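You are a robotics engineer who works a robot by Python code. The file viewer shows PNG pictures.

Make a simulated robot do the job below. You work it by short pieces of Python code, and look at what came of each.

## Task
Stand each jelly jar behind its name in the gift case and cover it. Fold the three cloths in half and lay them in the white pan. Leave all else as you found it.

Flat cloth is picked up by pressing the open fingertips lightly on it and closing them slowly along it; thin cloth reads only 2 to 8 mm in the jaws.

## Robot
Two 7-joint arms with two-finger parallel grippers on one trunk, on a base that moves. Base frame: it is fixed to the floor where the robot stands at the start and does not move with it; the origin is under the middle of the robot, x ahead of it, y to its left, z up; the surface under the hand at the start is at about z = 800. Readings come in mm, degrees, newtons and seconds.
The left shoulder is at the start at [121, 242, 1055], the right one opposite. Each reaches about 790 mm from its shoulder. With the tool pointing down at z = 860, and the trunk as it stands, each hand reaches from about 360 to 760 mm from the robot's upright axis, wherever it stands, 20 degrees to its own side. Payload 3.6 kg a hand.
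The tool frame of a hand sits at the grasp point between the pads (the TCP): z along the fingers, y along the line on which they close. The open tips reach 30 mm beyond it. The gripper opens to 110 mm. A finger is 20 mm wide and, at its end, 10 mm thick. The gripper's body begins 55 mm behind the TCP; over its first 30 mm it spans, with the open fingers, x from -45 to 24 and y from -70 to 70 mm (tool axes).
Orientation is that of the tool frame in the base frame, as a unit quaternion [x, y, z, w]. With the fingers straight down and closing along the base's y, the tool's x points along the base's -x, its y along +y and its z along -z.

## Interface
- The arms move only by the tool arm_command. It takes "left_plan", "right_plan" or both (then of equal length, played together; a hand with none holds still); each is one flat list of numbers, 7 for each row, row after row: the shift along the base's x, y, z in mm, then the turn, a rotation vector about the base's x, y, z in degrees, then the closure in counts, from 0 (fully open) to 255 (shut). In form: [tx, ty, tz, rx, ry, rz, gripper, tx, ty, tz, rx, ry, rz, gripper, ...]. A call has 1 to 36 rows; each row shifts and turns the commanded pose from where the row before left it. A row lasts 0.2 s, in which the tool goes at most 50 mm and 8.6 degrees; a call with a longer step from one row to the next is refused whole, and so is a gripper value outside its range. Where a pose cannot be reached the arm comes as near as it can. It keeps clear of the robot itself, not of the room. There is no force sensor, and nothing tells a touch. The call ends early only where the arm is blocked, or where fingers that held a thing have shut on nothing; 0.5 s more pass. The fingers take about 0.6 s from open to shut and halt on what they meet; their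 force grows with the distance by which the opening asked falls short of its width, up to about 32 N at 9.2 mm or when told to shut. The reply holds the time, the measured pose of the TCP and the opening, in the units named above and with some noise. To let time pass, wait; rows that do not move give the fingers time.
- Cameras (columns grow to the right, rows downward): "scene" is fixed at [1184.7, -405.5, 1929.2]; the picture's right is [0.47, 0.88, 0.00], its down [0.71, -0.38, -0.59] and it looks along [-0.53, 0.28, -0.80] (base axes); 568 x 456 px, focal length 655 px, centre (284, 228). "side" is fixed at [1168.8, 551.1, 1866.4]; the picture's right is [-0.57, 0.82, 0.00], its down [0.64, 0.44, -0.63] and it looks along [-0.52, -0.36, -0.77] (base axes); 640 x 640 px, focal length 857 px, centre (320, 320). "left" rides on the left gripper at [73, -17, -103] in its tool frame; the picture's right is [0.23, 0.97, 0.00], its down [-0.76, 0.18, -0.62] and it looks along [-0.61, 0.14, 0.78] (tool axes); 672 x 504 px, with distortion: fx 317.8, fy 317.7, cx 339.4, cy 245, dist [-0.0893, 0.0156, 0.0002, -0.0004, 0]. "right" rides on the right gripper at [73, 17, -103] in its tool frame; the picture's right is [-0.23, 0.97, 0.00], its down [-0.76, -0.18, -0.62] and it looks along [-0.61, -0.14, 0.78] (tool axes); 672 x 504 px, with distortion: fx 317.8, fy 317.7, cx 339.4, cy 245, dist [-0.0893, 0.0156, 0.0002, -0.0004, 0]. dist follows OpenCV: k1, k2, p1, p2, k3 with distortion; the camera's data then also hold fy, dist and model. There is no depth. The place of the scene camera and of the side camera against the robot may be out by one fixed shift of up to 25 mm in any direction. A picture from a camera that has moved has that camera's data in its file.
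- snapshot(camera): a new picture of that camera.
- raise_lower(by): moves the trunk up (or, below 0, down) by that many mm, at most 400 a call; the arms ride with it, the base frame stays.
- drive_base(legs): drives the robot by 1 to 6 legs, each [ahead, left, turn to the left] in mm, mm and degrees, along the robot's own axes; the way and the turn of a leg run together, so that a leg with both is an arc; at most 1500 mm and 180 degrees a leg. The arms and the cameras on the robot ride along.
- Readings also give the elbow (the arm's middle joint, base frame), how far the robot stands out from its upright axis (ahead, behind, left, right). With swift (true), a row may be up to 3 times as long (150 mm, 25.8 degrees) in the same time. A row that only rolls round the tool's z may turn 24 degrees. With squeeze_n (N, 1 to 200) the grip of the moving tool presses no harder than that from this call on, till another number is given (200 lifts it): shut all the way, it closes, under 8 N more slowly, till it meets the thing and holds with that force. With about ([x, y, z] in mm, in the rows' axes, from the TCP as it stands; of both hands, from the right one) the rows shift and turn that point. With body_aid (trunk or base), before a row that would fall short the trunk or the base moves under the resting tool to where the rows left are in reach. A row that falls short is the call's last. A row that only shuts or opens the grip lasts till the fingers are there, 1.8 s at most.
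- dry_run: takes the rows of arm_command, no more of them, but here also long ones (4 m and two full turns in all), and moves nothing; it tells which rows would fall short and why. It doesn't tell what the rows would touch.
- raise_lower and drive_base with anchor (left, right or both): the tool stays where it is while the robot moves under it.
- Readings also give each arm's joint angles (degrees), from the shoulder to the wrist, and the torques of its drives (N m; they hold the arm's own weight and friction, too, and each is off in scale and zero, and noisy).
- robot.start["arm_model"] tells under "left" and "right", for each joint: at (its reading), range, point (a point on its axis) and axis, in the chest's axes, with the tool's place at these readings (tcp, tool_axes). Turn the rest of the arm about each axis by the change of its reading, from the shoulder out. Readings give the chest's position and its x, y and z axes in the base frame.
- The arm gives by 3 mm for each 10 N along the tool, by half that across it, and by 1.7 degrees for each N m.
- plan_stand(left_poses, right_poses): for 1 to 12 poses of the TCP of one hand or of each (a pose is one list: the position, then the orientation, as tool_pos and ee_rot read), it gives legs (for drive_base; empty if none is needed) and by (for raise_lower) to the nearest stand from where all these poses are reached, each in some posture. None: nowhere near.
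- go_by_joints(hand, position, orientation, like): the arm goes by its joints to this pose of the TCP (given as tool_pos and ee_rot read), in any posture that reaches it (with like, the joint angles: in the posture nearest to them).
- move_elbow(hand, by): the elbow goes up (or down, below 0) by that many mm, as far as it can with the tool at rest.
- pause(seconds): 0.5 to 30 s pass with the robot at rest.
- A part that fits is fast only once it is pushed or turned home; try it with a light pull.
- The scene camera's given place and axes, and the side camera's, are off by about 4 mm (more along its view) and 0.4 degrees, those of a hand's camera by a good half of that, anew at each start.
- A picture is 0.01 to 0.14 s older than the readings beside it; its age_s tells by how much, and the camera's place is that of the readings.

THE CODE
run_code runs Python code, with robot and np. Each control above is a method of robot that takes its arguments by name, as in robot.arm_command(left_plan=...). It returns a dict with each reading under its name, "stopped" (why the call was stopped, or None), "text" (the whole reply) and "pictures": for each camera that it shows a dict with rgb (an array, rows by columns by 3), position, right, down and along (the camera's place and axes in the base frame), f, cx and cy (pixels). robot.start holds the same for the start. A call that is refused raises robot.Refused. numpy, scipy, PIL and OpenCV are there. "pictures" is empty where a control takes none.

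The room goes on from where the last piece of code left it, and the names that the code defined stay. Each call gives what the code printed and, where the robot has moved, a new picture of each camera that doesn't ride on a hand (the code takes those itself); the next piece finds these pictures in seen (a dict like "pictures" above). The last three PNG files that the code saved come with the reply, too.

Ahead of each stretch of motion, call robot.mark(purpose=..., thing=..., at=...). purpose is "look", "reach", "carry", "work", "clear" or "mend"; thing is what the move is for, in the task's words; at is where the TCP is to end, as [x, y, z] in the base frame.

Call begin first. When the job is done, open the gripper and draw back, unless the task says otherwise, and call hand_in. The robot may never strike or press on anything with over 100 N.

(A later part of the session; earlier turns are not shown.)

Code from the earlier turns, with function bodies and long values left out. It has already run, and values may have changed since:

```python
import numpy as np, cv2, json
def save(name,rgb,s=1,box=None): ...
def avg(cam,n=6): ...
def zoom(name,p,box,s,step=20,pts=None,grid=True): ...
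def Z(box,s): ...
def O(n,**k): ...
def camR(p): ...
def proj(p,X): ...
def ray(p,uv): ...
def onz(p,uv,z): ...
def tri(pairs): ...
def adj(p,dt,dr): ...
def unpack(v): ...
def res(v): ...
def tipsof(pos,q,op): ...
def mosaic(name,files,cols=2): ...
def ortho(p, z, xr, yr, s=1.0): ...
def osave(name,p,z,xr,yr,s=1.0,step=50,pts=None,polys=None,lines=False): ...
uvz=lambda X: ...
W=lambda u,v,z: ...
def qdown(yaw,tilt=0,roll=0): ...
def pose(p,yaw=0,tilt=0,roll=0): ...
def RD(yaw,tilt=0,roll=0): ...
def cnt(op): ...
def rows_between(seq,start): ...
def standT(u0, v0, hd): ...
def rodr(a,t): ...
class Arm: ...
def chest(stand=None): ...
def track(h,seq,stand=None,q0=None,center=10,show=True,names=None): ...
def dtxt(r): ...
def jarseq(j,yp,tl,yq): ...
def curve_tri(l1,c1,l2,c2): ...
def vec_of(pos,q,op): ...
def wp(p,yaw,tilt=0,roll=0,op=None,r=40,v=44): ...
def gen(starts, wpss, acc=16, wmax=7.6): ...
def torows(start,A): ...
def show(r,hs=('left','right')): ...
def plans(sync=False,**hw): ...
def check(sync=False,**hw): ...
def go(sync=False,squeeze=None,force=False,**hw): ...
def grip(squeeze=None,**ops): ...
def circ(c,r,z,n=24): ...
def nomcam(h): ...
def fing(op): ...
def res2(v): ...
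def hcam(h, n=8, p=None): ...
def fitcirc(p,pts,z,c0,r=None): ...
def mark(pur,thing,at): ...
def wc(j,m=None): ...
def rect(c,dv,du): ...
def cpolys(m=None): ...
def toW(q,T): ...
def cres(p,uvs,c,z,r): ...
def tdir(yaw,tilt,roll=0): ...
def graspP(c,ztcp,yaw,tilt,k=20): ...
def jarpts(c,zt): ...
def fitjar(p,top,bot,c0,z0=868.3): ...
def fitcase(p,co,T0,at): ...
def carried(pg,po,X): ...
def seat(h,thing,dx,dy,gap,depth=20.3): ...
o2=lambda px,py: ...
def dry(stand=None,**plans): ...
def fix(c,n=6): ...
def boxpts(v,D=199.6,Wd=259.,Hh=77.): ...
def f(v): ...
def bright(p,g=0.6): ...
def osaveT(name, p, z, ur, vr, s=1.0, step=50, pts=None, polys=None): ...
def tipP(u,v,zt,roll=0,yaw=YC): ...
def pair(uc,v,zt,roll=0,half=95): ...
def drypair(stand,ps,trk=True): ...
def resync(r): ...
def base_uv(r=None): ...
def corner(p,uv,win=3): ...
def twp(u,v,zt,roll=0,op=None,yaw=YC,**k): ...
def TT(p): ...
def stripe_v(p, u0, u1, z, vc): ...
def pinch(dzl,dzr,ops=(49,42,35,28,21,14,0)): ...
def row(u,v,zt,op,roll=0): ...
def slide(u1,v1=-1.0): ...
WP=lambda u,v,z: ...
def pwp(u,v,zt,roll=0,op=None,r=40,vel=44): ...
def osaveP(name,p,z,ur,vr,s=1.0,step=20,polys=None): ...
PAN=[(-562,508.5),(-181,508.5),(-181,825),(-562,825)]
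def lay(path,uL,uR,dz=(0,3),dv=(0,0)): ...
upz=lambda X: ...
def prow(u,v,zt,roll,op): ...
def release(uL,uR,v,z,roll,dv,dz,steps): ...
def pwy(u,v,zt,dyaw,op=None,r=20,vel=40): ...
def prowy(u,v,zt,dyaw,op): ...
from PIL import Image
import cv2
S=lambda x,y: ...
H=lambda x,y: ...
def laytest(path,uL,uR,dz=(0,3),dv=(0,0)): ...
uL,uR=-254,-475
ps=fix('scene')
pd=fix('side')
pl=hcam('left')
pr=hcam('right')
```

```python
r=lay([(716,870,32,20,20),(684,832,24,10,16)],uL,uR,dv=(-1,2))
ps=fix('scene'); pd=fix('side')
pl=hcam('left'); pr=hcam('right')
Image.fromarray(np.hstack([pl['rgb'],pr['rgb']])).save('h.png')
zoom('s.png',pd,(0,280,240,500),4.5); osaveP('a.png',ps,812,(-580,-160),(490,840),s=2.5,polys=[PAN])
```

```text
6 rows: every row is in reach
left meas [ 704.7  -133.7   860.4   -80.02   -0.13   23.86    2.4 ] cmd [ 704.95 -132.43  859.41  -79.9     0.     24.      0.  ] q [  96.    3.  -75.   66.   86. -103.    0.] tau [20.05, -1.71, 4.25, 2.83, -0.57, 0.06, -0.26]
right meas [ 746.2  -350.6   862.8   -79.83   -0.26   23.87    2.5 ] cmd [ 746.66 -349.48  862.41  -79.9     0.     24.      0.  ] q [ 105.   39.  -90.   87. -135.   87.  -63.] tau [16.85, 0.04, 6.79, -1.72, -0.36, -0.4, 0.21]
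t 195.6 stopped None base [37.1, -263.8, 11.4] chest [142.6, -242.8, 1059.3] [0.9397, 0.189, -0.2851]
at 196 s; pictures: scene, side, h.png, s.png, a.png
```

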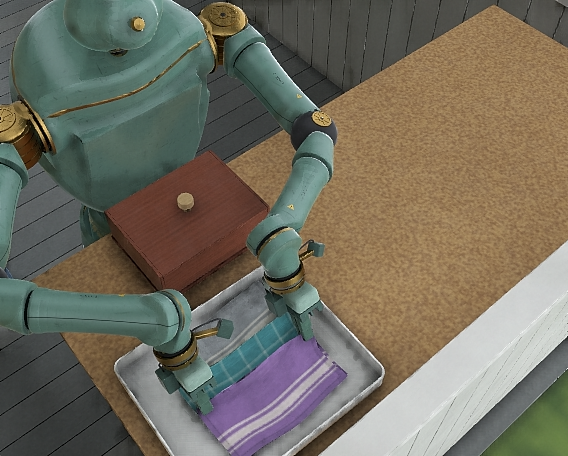

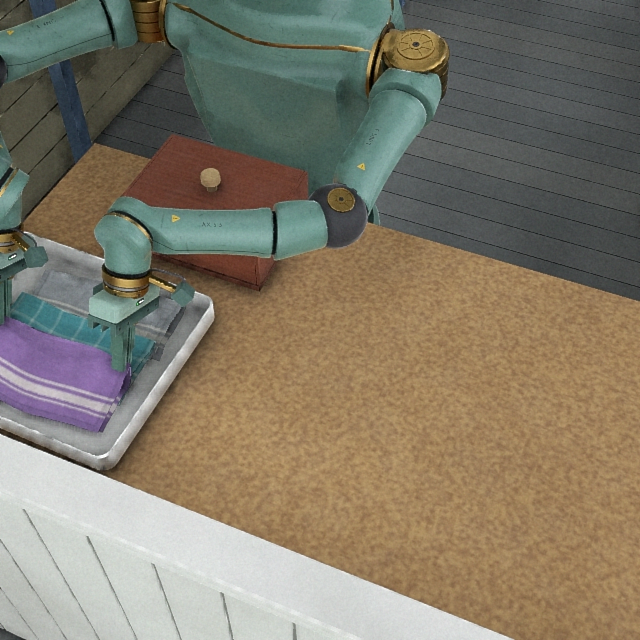

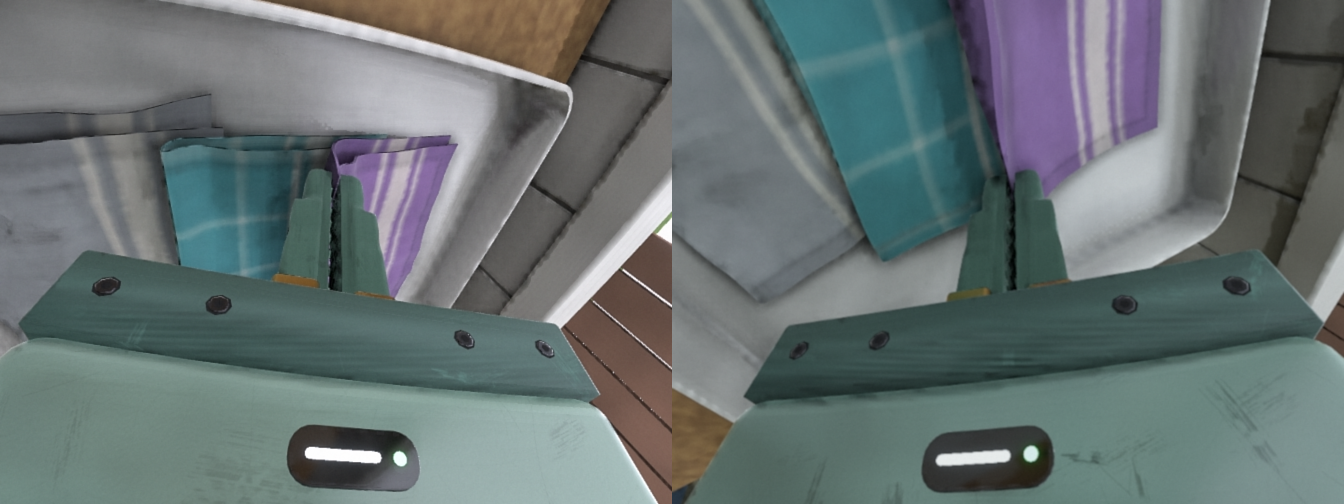

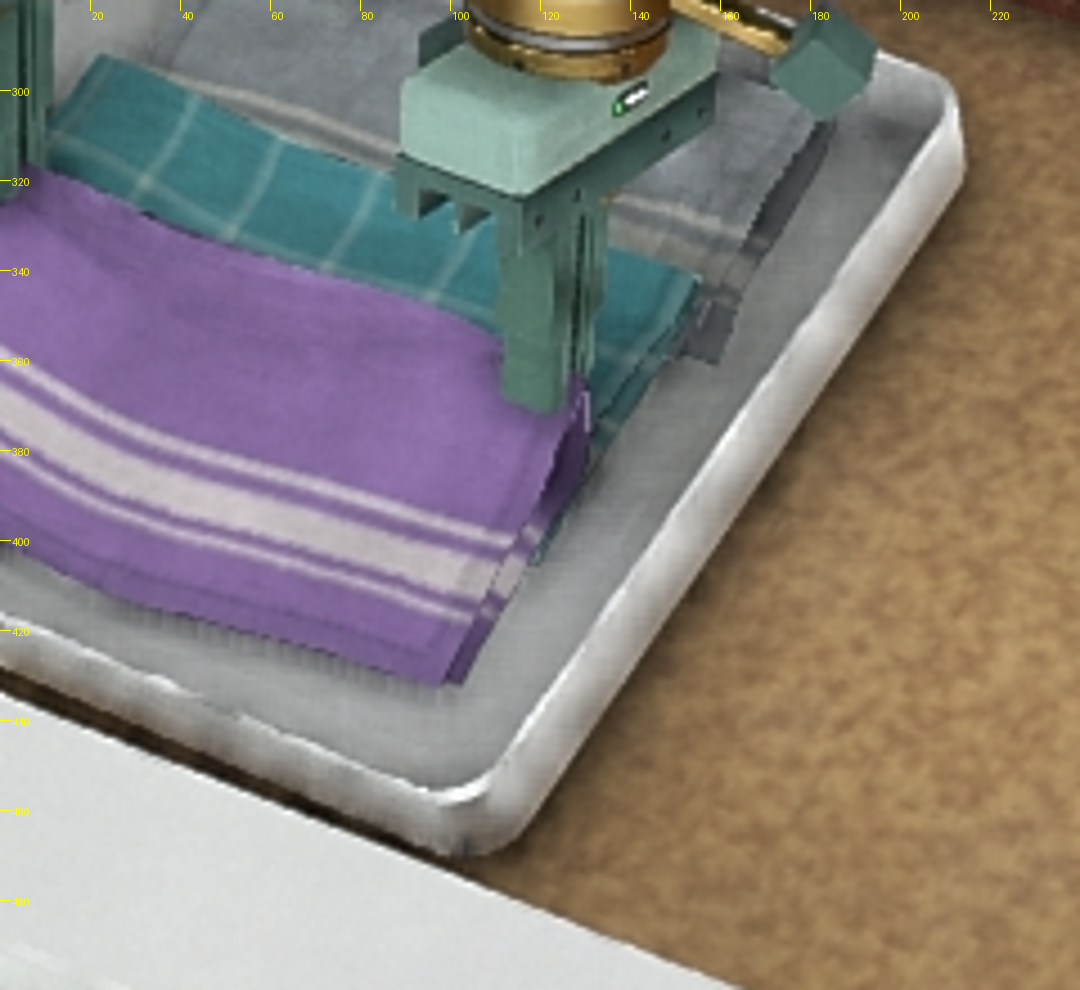

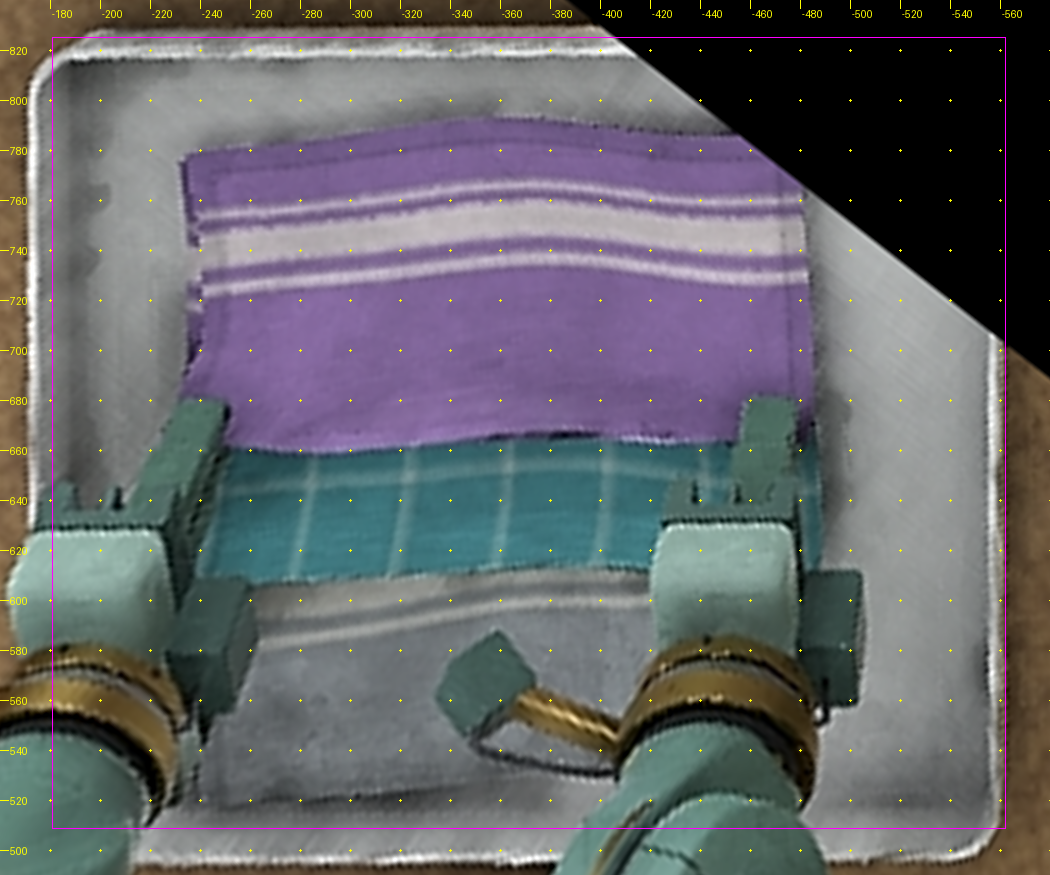

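```python
mark('clear','purple cloth',WP(-350,590,1040))
steps=[(1,1,None,16),(2,3,None,19),(1,8,None,19),(-3,18,None,19),(-8,32,None,19),(-12,50,21,19),(-20,72,17,24),(-34,100,13,45),(-54,130,10,70),(-76,158,8,95),(-92,176,7,110)]
As={}
for h,u,a,b,s in (('left',uL,-1,0,1.0),('right',uR,2,3,0.0)):
    rows=[]
    for i,(x,y,ro,op) in enumerate(steps):
        du=s*[0,0,0,0,0,0,4,14,30,48,60][i]
        rows.append(prow(u+du,684+a+x,832+b+y,ro if ro is not None else 24,op))
    As[h]=np.array(rows)
r=go(**As)
ps=fix('scene'); pd=fix('side')
pl=hcam('left'); pr=hcam('right')
Image.fromarray(np.hstack([pl['rgb'],pr['rgb']])).save('h.png')
zoom('s.png',pd,(0,120,330,500),3); osaveP('a.png',ps,812,(-580,-160),(490,840),s=2.5,polys=[PAN])
```

```text
11 rows: every row is in reach
left meas [ 612.4   -89.6  1038.5   -80.09    0.19    6.9   110.  ] cmd [ 612.26  -87.99 1037.78  -79.9     0.      7.    110.  ] q [ 119.   13.  -75.   74.  142. -136.   21.] tau [19.57, 0.78, 4.37, 0.64, -0.19, -0.09, -0.24]
right meas [ 664.1  -365.3  1040.6   -79.75   -0.2     6.86  110.  ] cmd [ 664.49 -364.11 1040.78  -79.9     0.      7.    110.  ] q [ 130.   39.  -93.   86. -119.  122.  -83.] tau [15.33, -1.25, 5.75, -2.44, -0.15, -0.11, 0.22]
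t 198.4 stopped None base [37.1, -263.8, 11.4] chest [143.6, -242.7, 1056.7] [0.9388, 0.1888, -0.288]
at 198 s; pictures: scene, side, h.png, s.png, a.png
```

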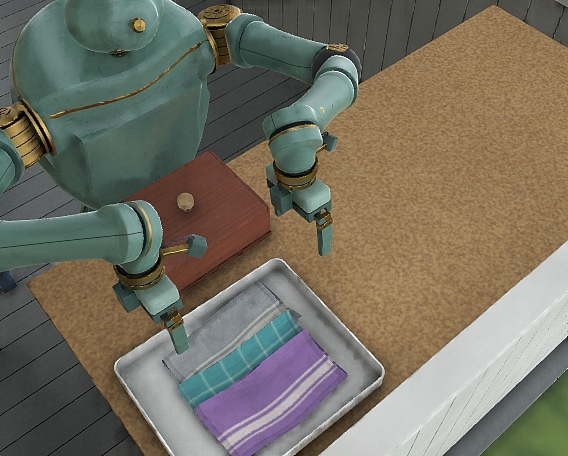

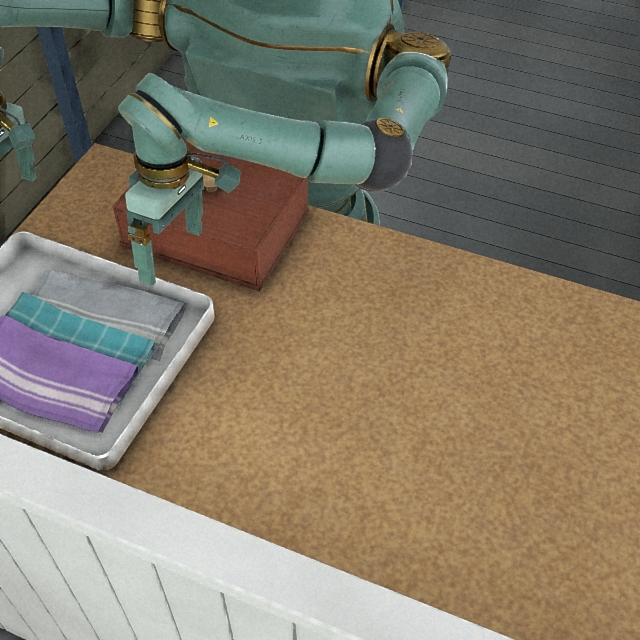

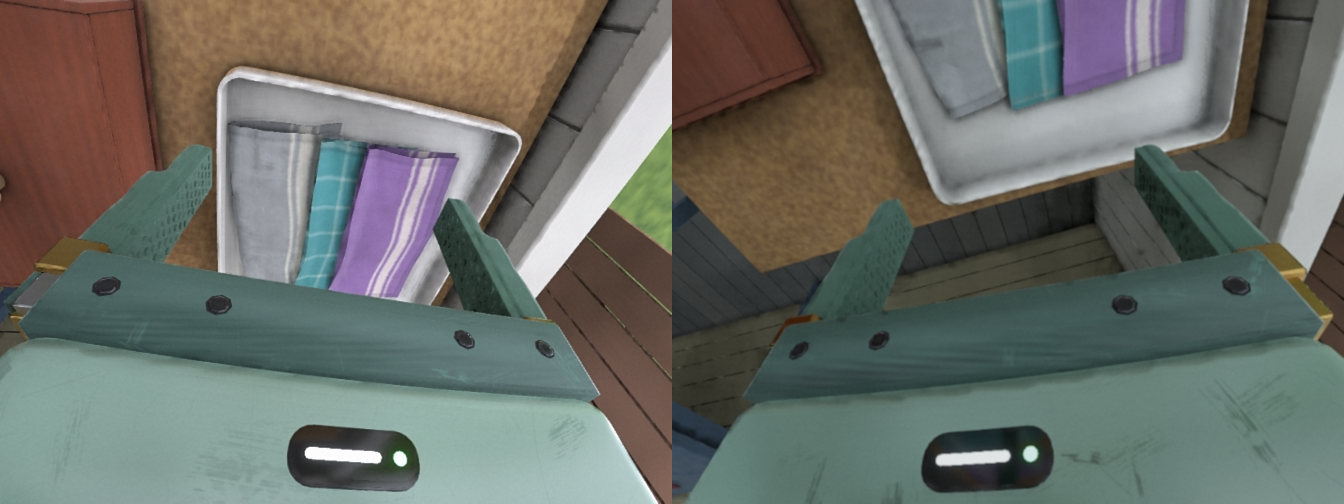

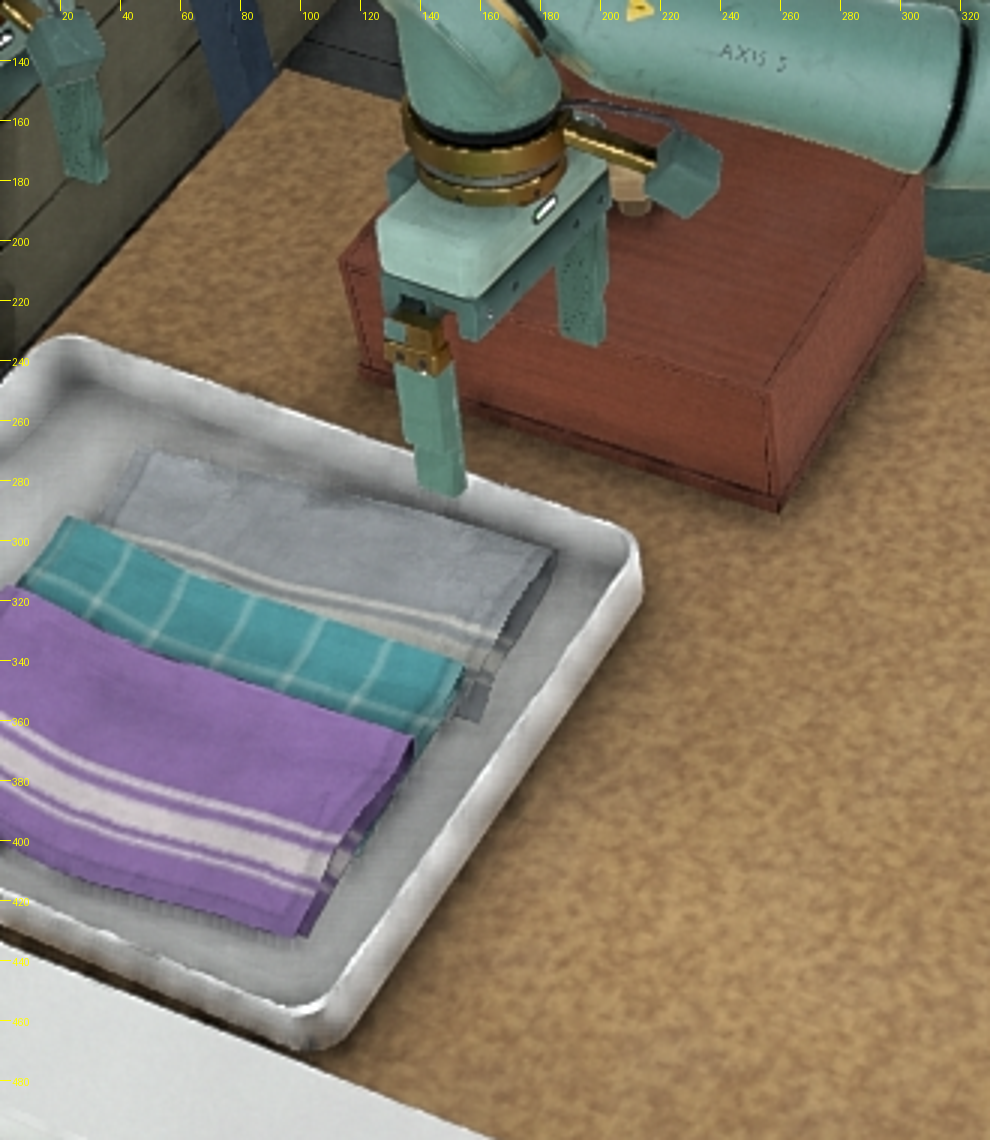

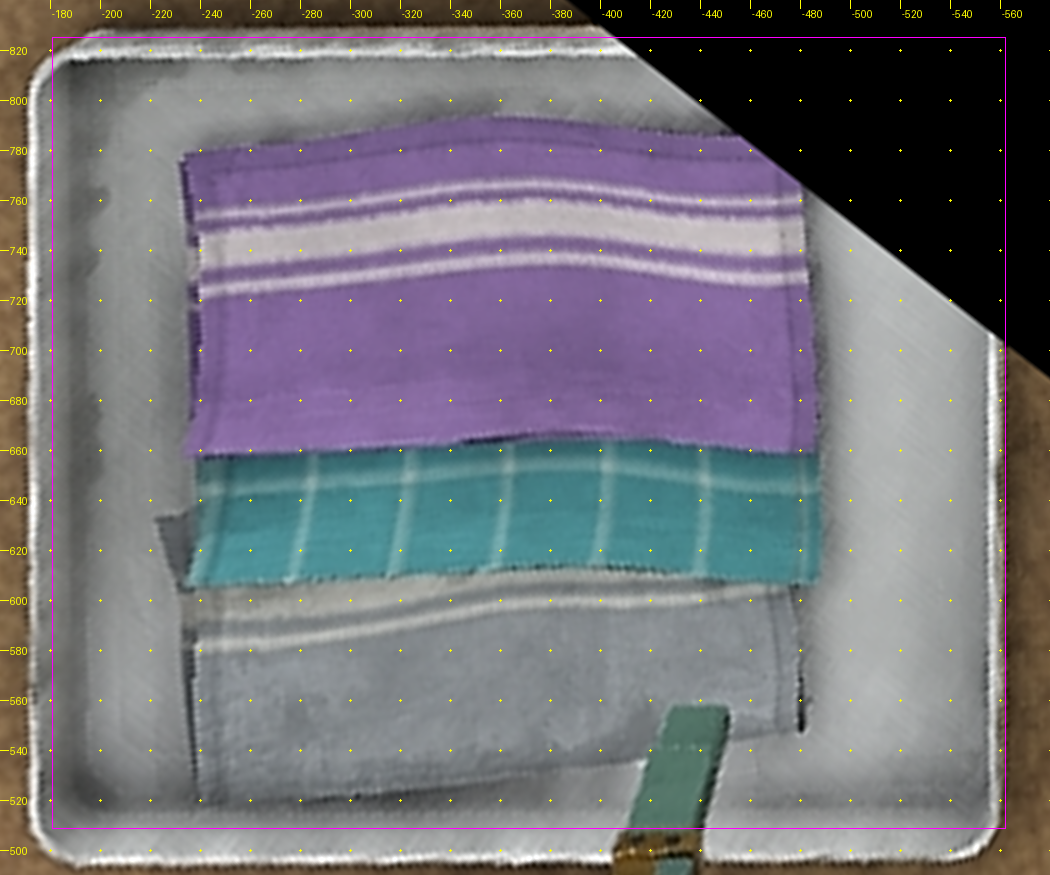

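```python
s0=robot.start['pictures']
Image.fromarray(np.hstack([s0['scene']['rgb'],ps['rgb']])).resize((1704,684)).save('c.png')
Image.fromarray(np.hstack([s0['side']['rgb'],pd['rgb']])).save('s.png')
# height of the purple fold and its free corner
for n,a,b in [('purple fold L',(137.5,365),(301,331)),('purple free L',(97,431),(346.5,374.5)),('teal fold L',(154.5,340.5),(288,309.5))]:
    print(n,np.round(upz(tri([(pd,a),(ps,b)])),1))
a=cv2.resize(pl['rgb'][100:200,210:480],None,fx=5,fy=5,interpolation=cv2.INTER_CUBIC); b=cv2.resize(pr['rgb'][20:130,255:525],None,fx=5,fy=5,interpolation=cv2.INTER_CUBIC)
Image.fromarray(np.vstack([a,b])).save('h.png')
```

```text
purple fold L [-243.8  655.9  812.3]
purple free L [-234.6  776.1  811.6]
teal fold L [-238.9  610.8  823.7]
at 198 s; pictures: c.png, s.png, h.png
```

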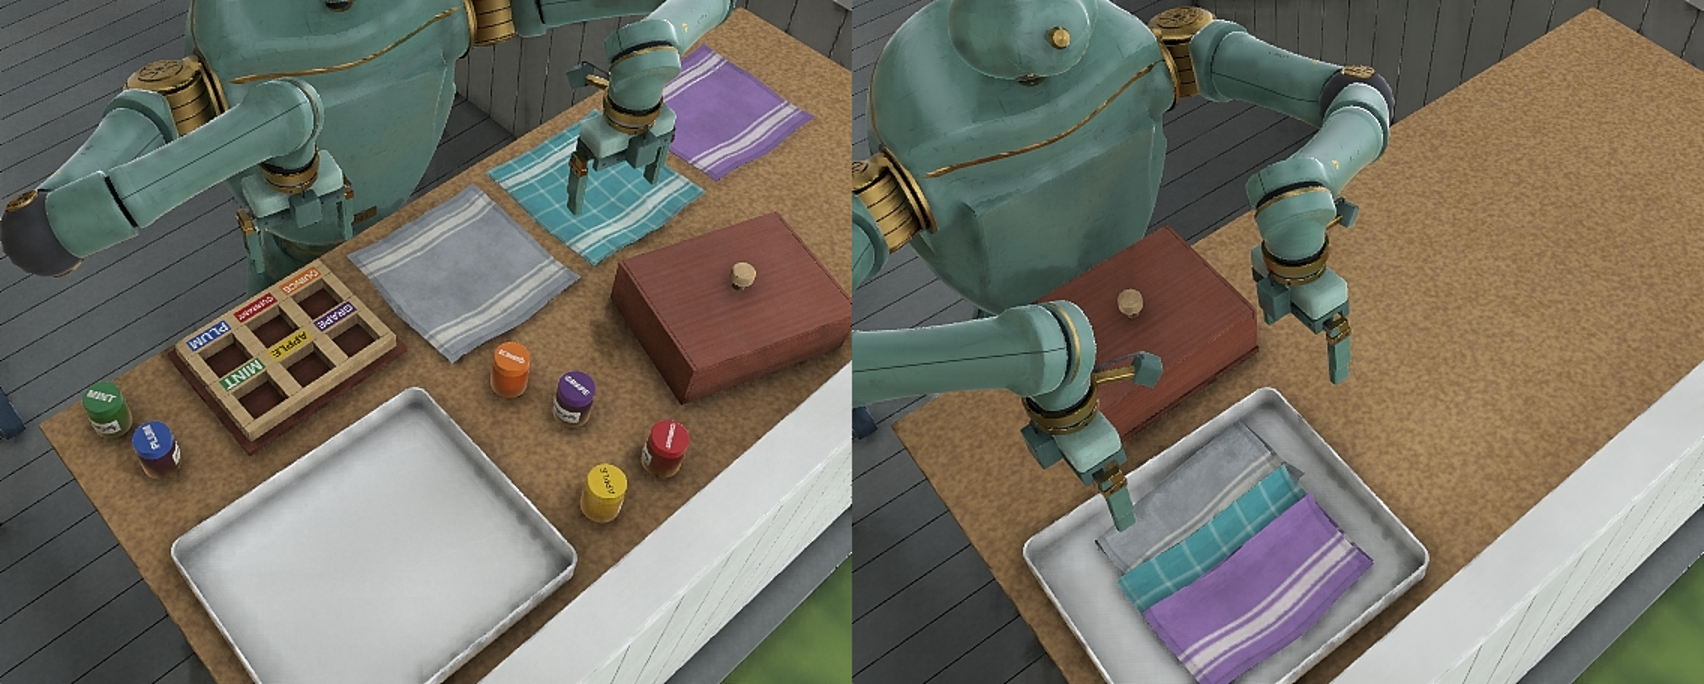

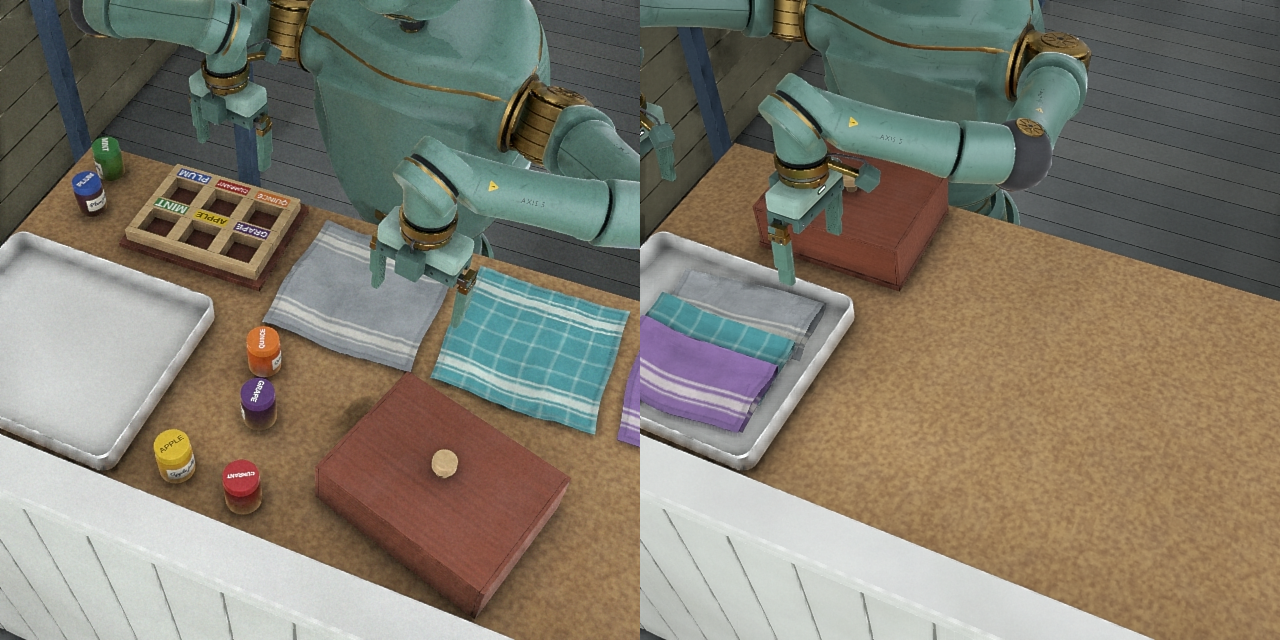

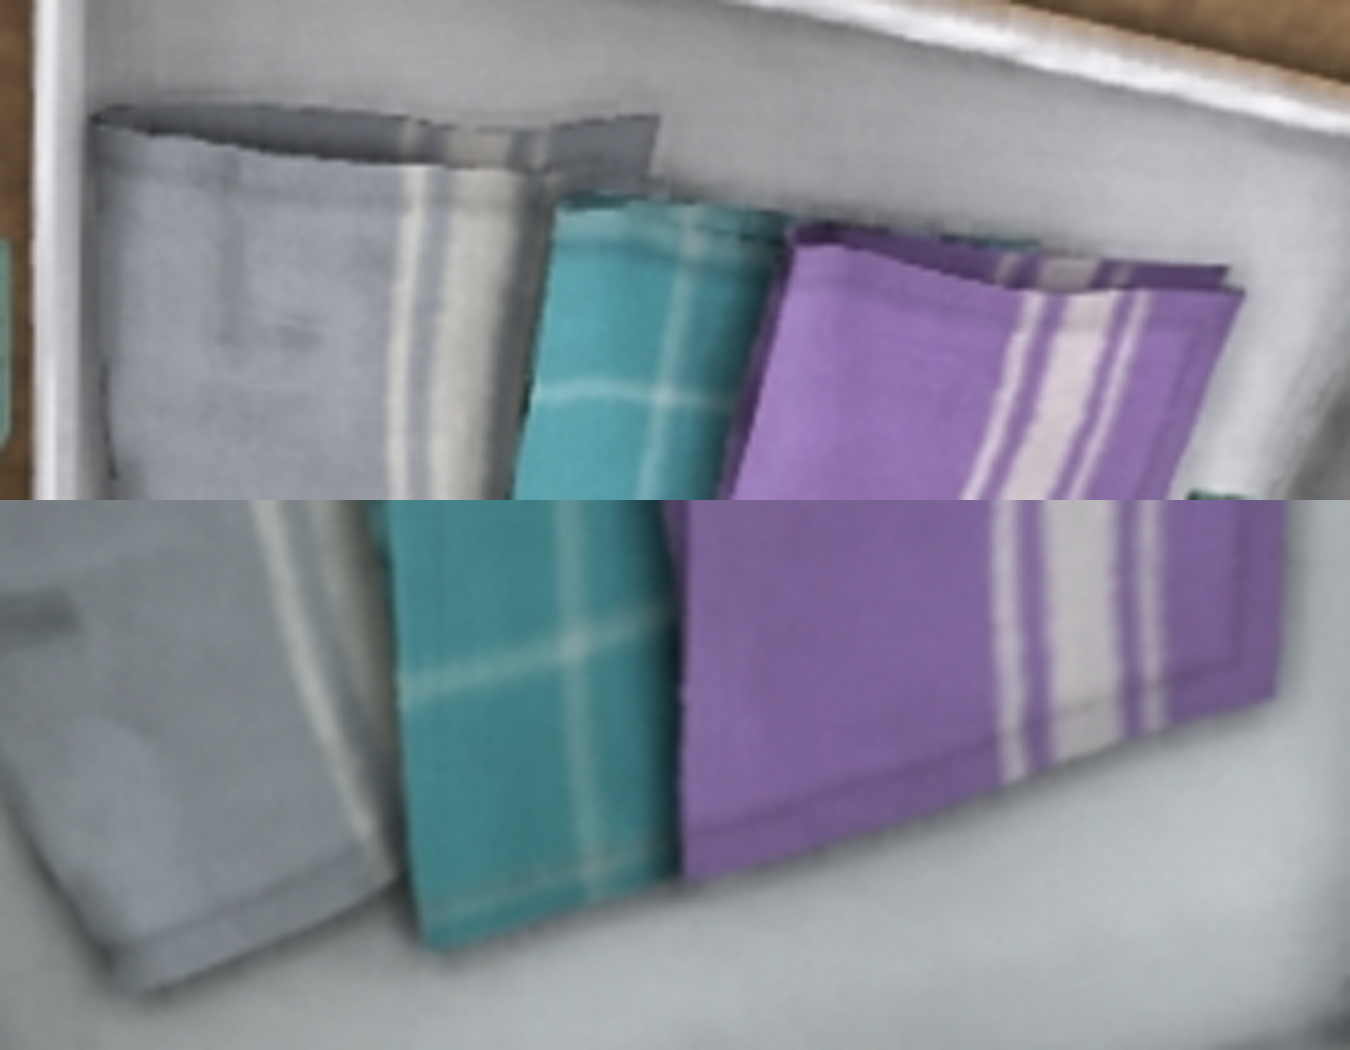

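Request:
hand_in()

```text
Handed in.
```

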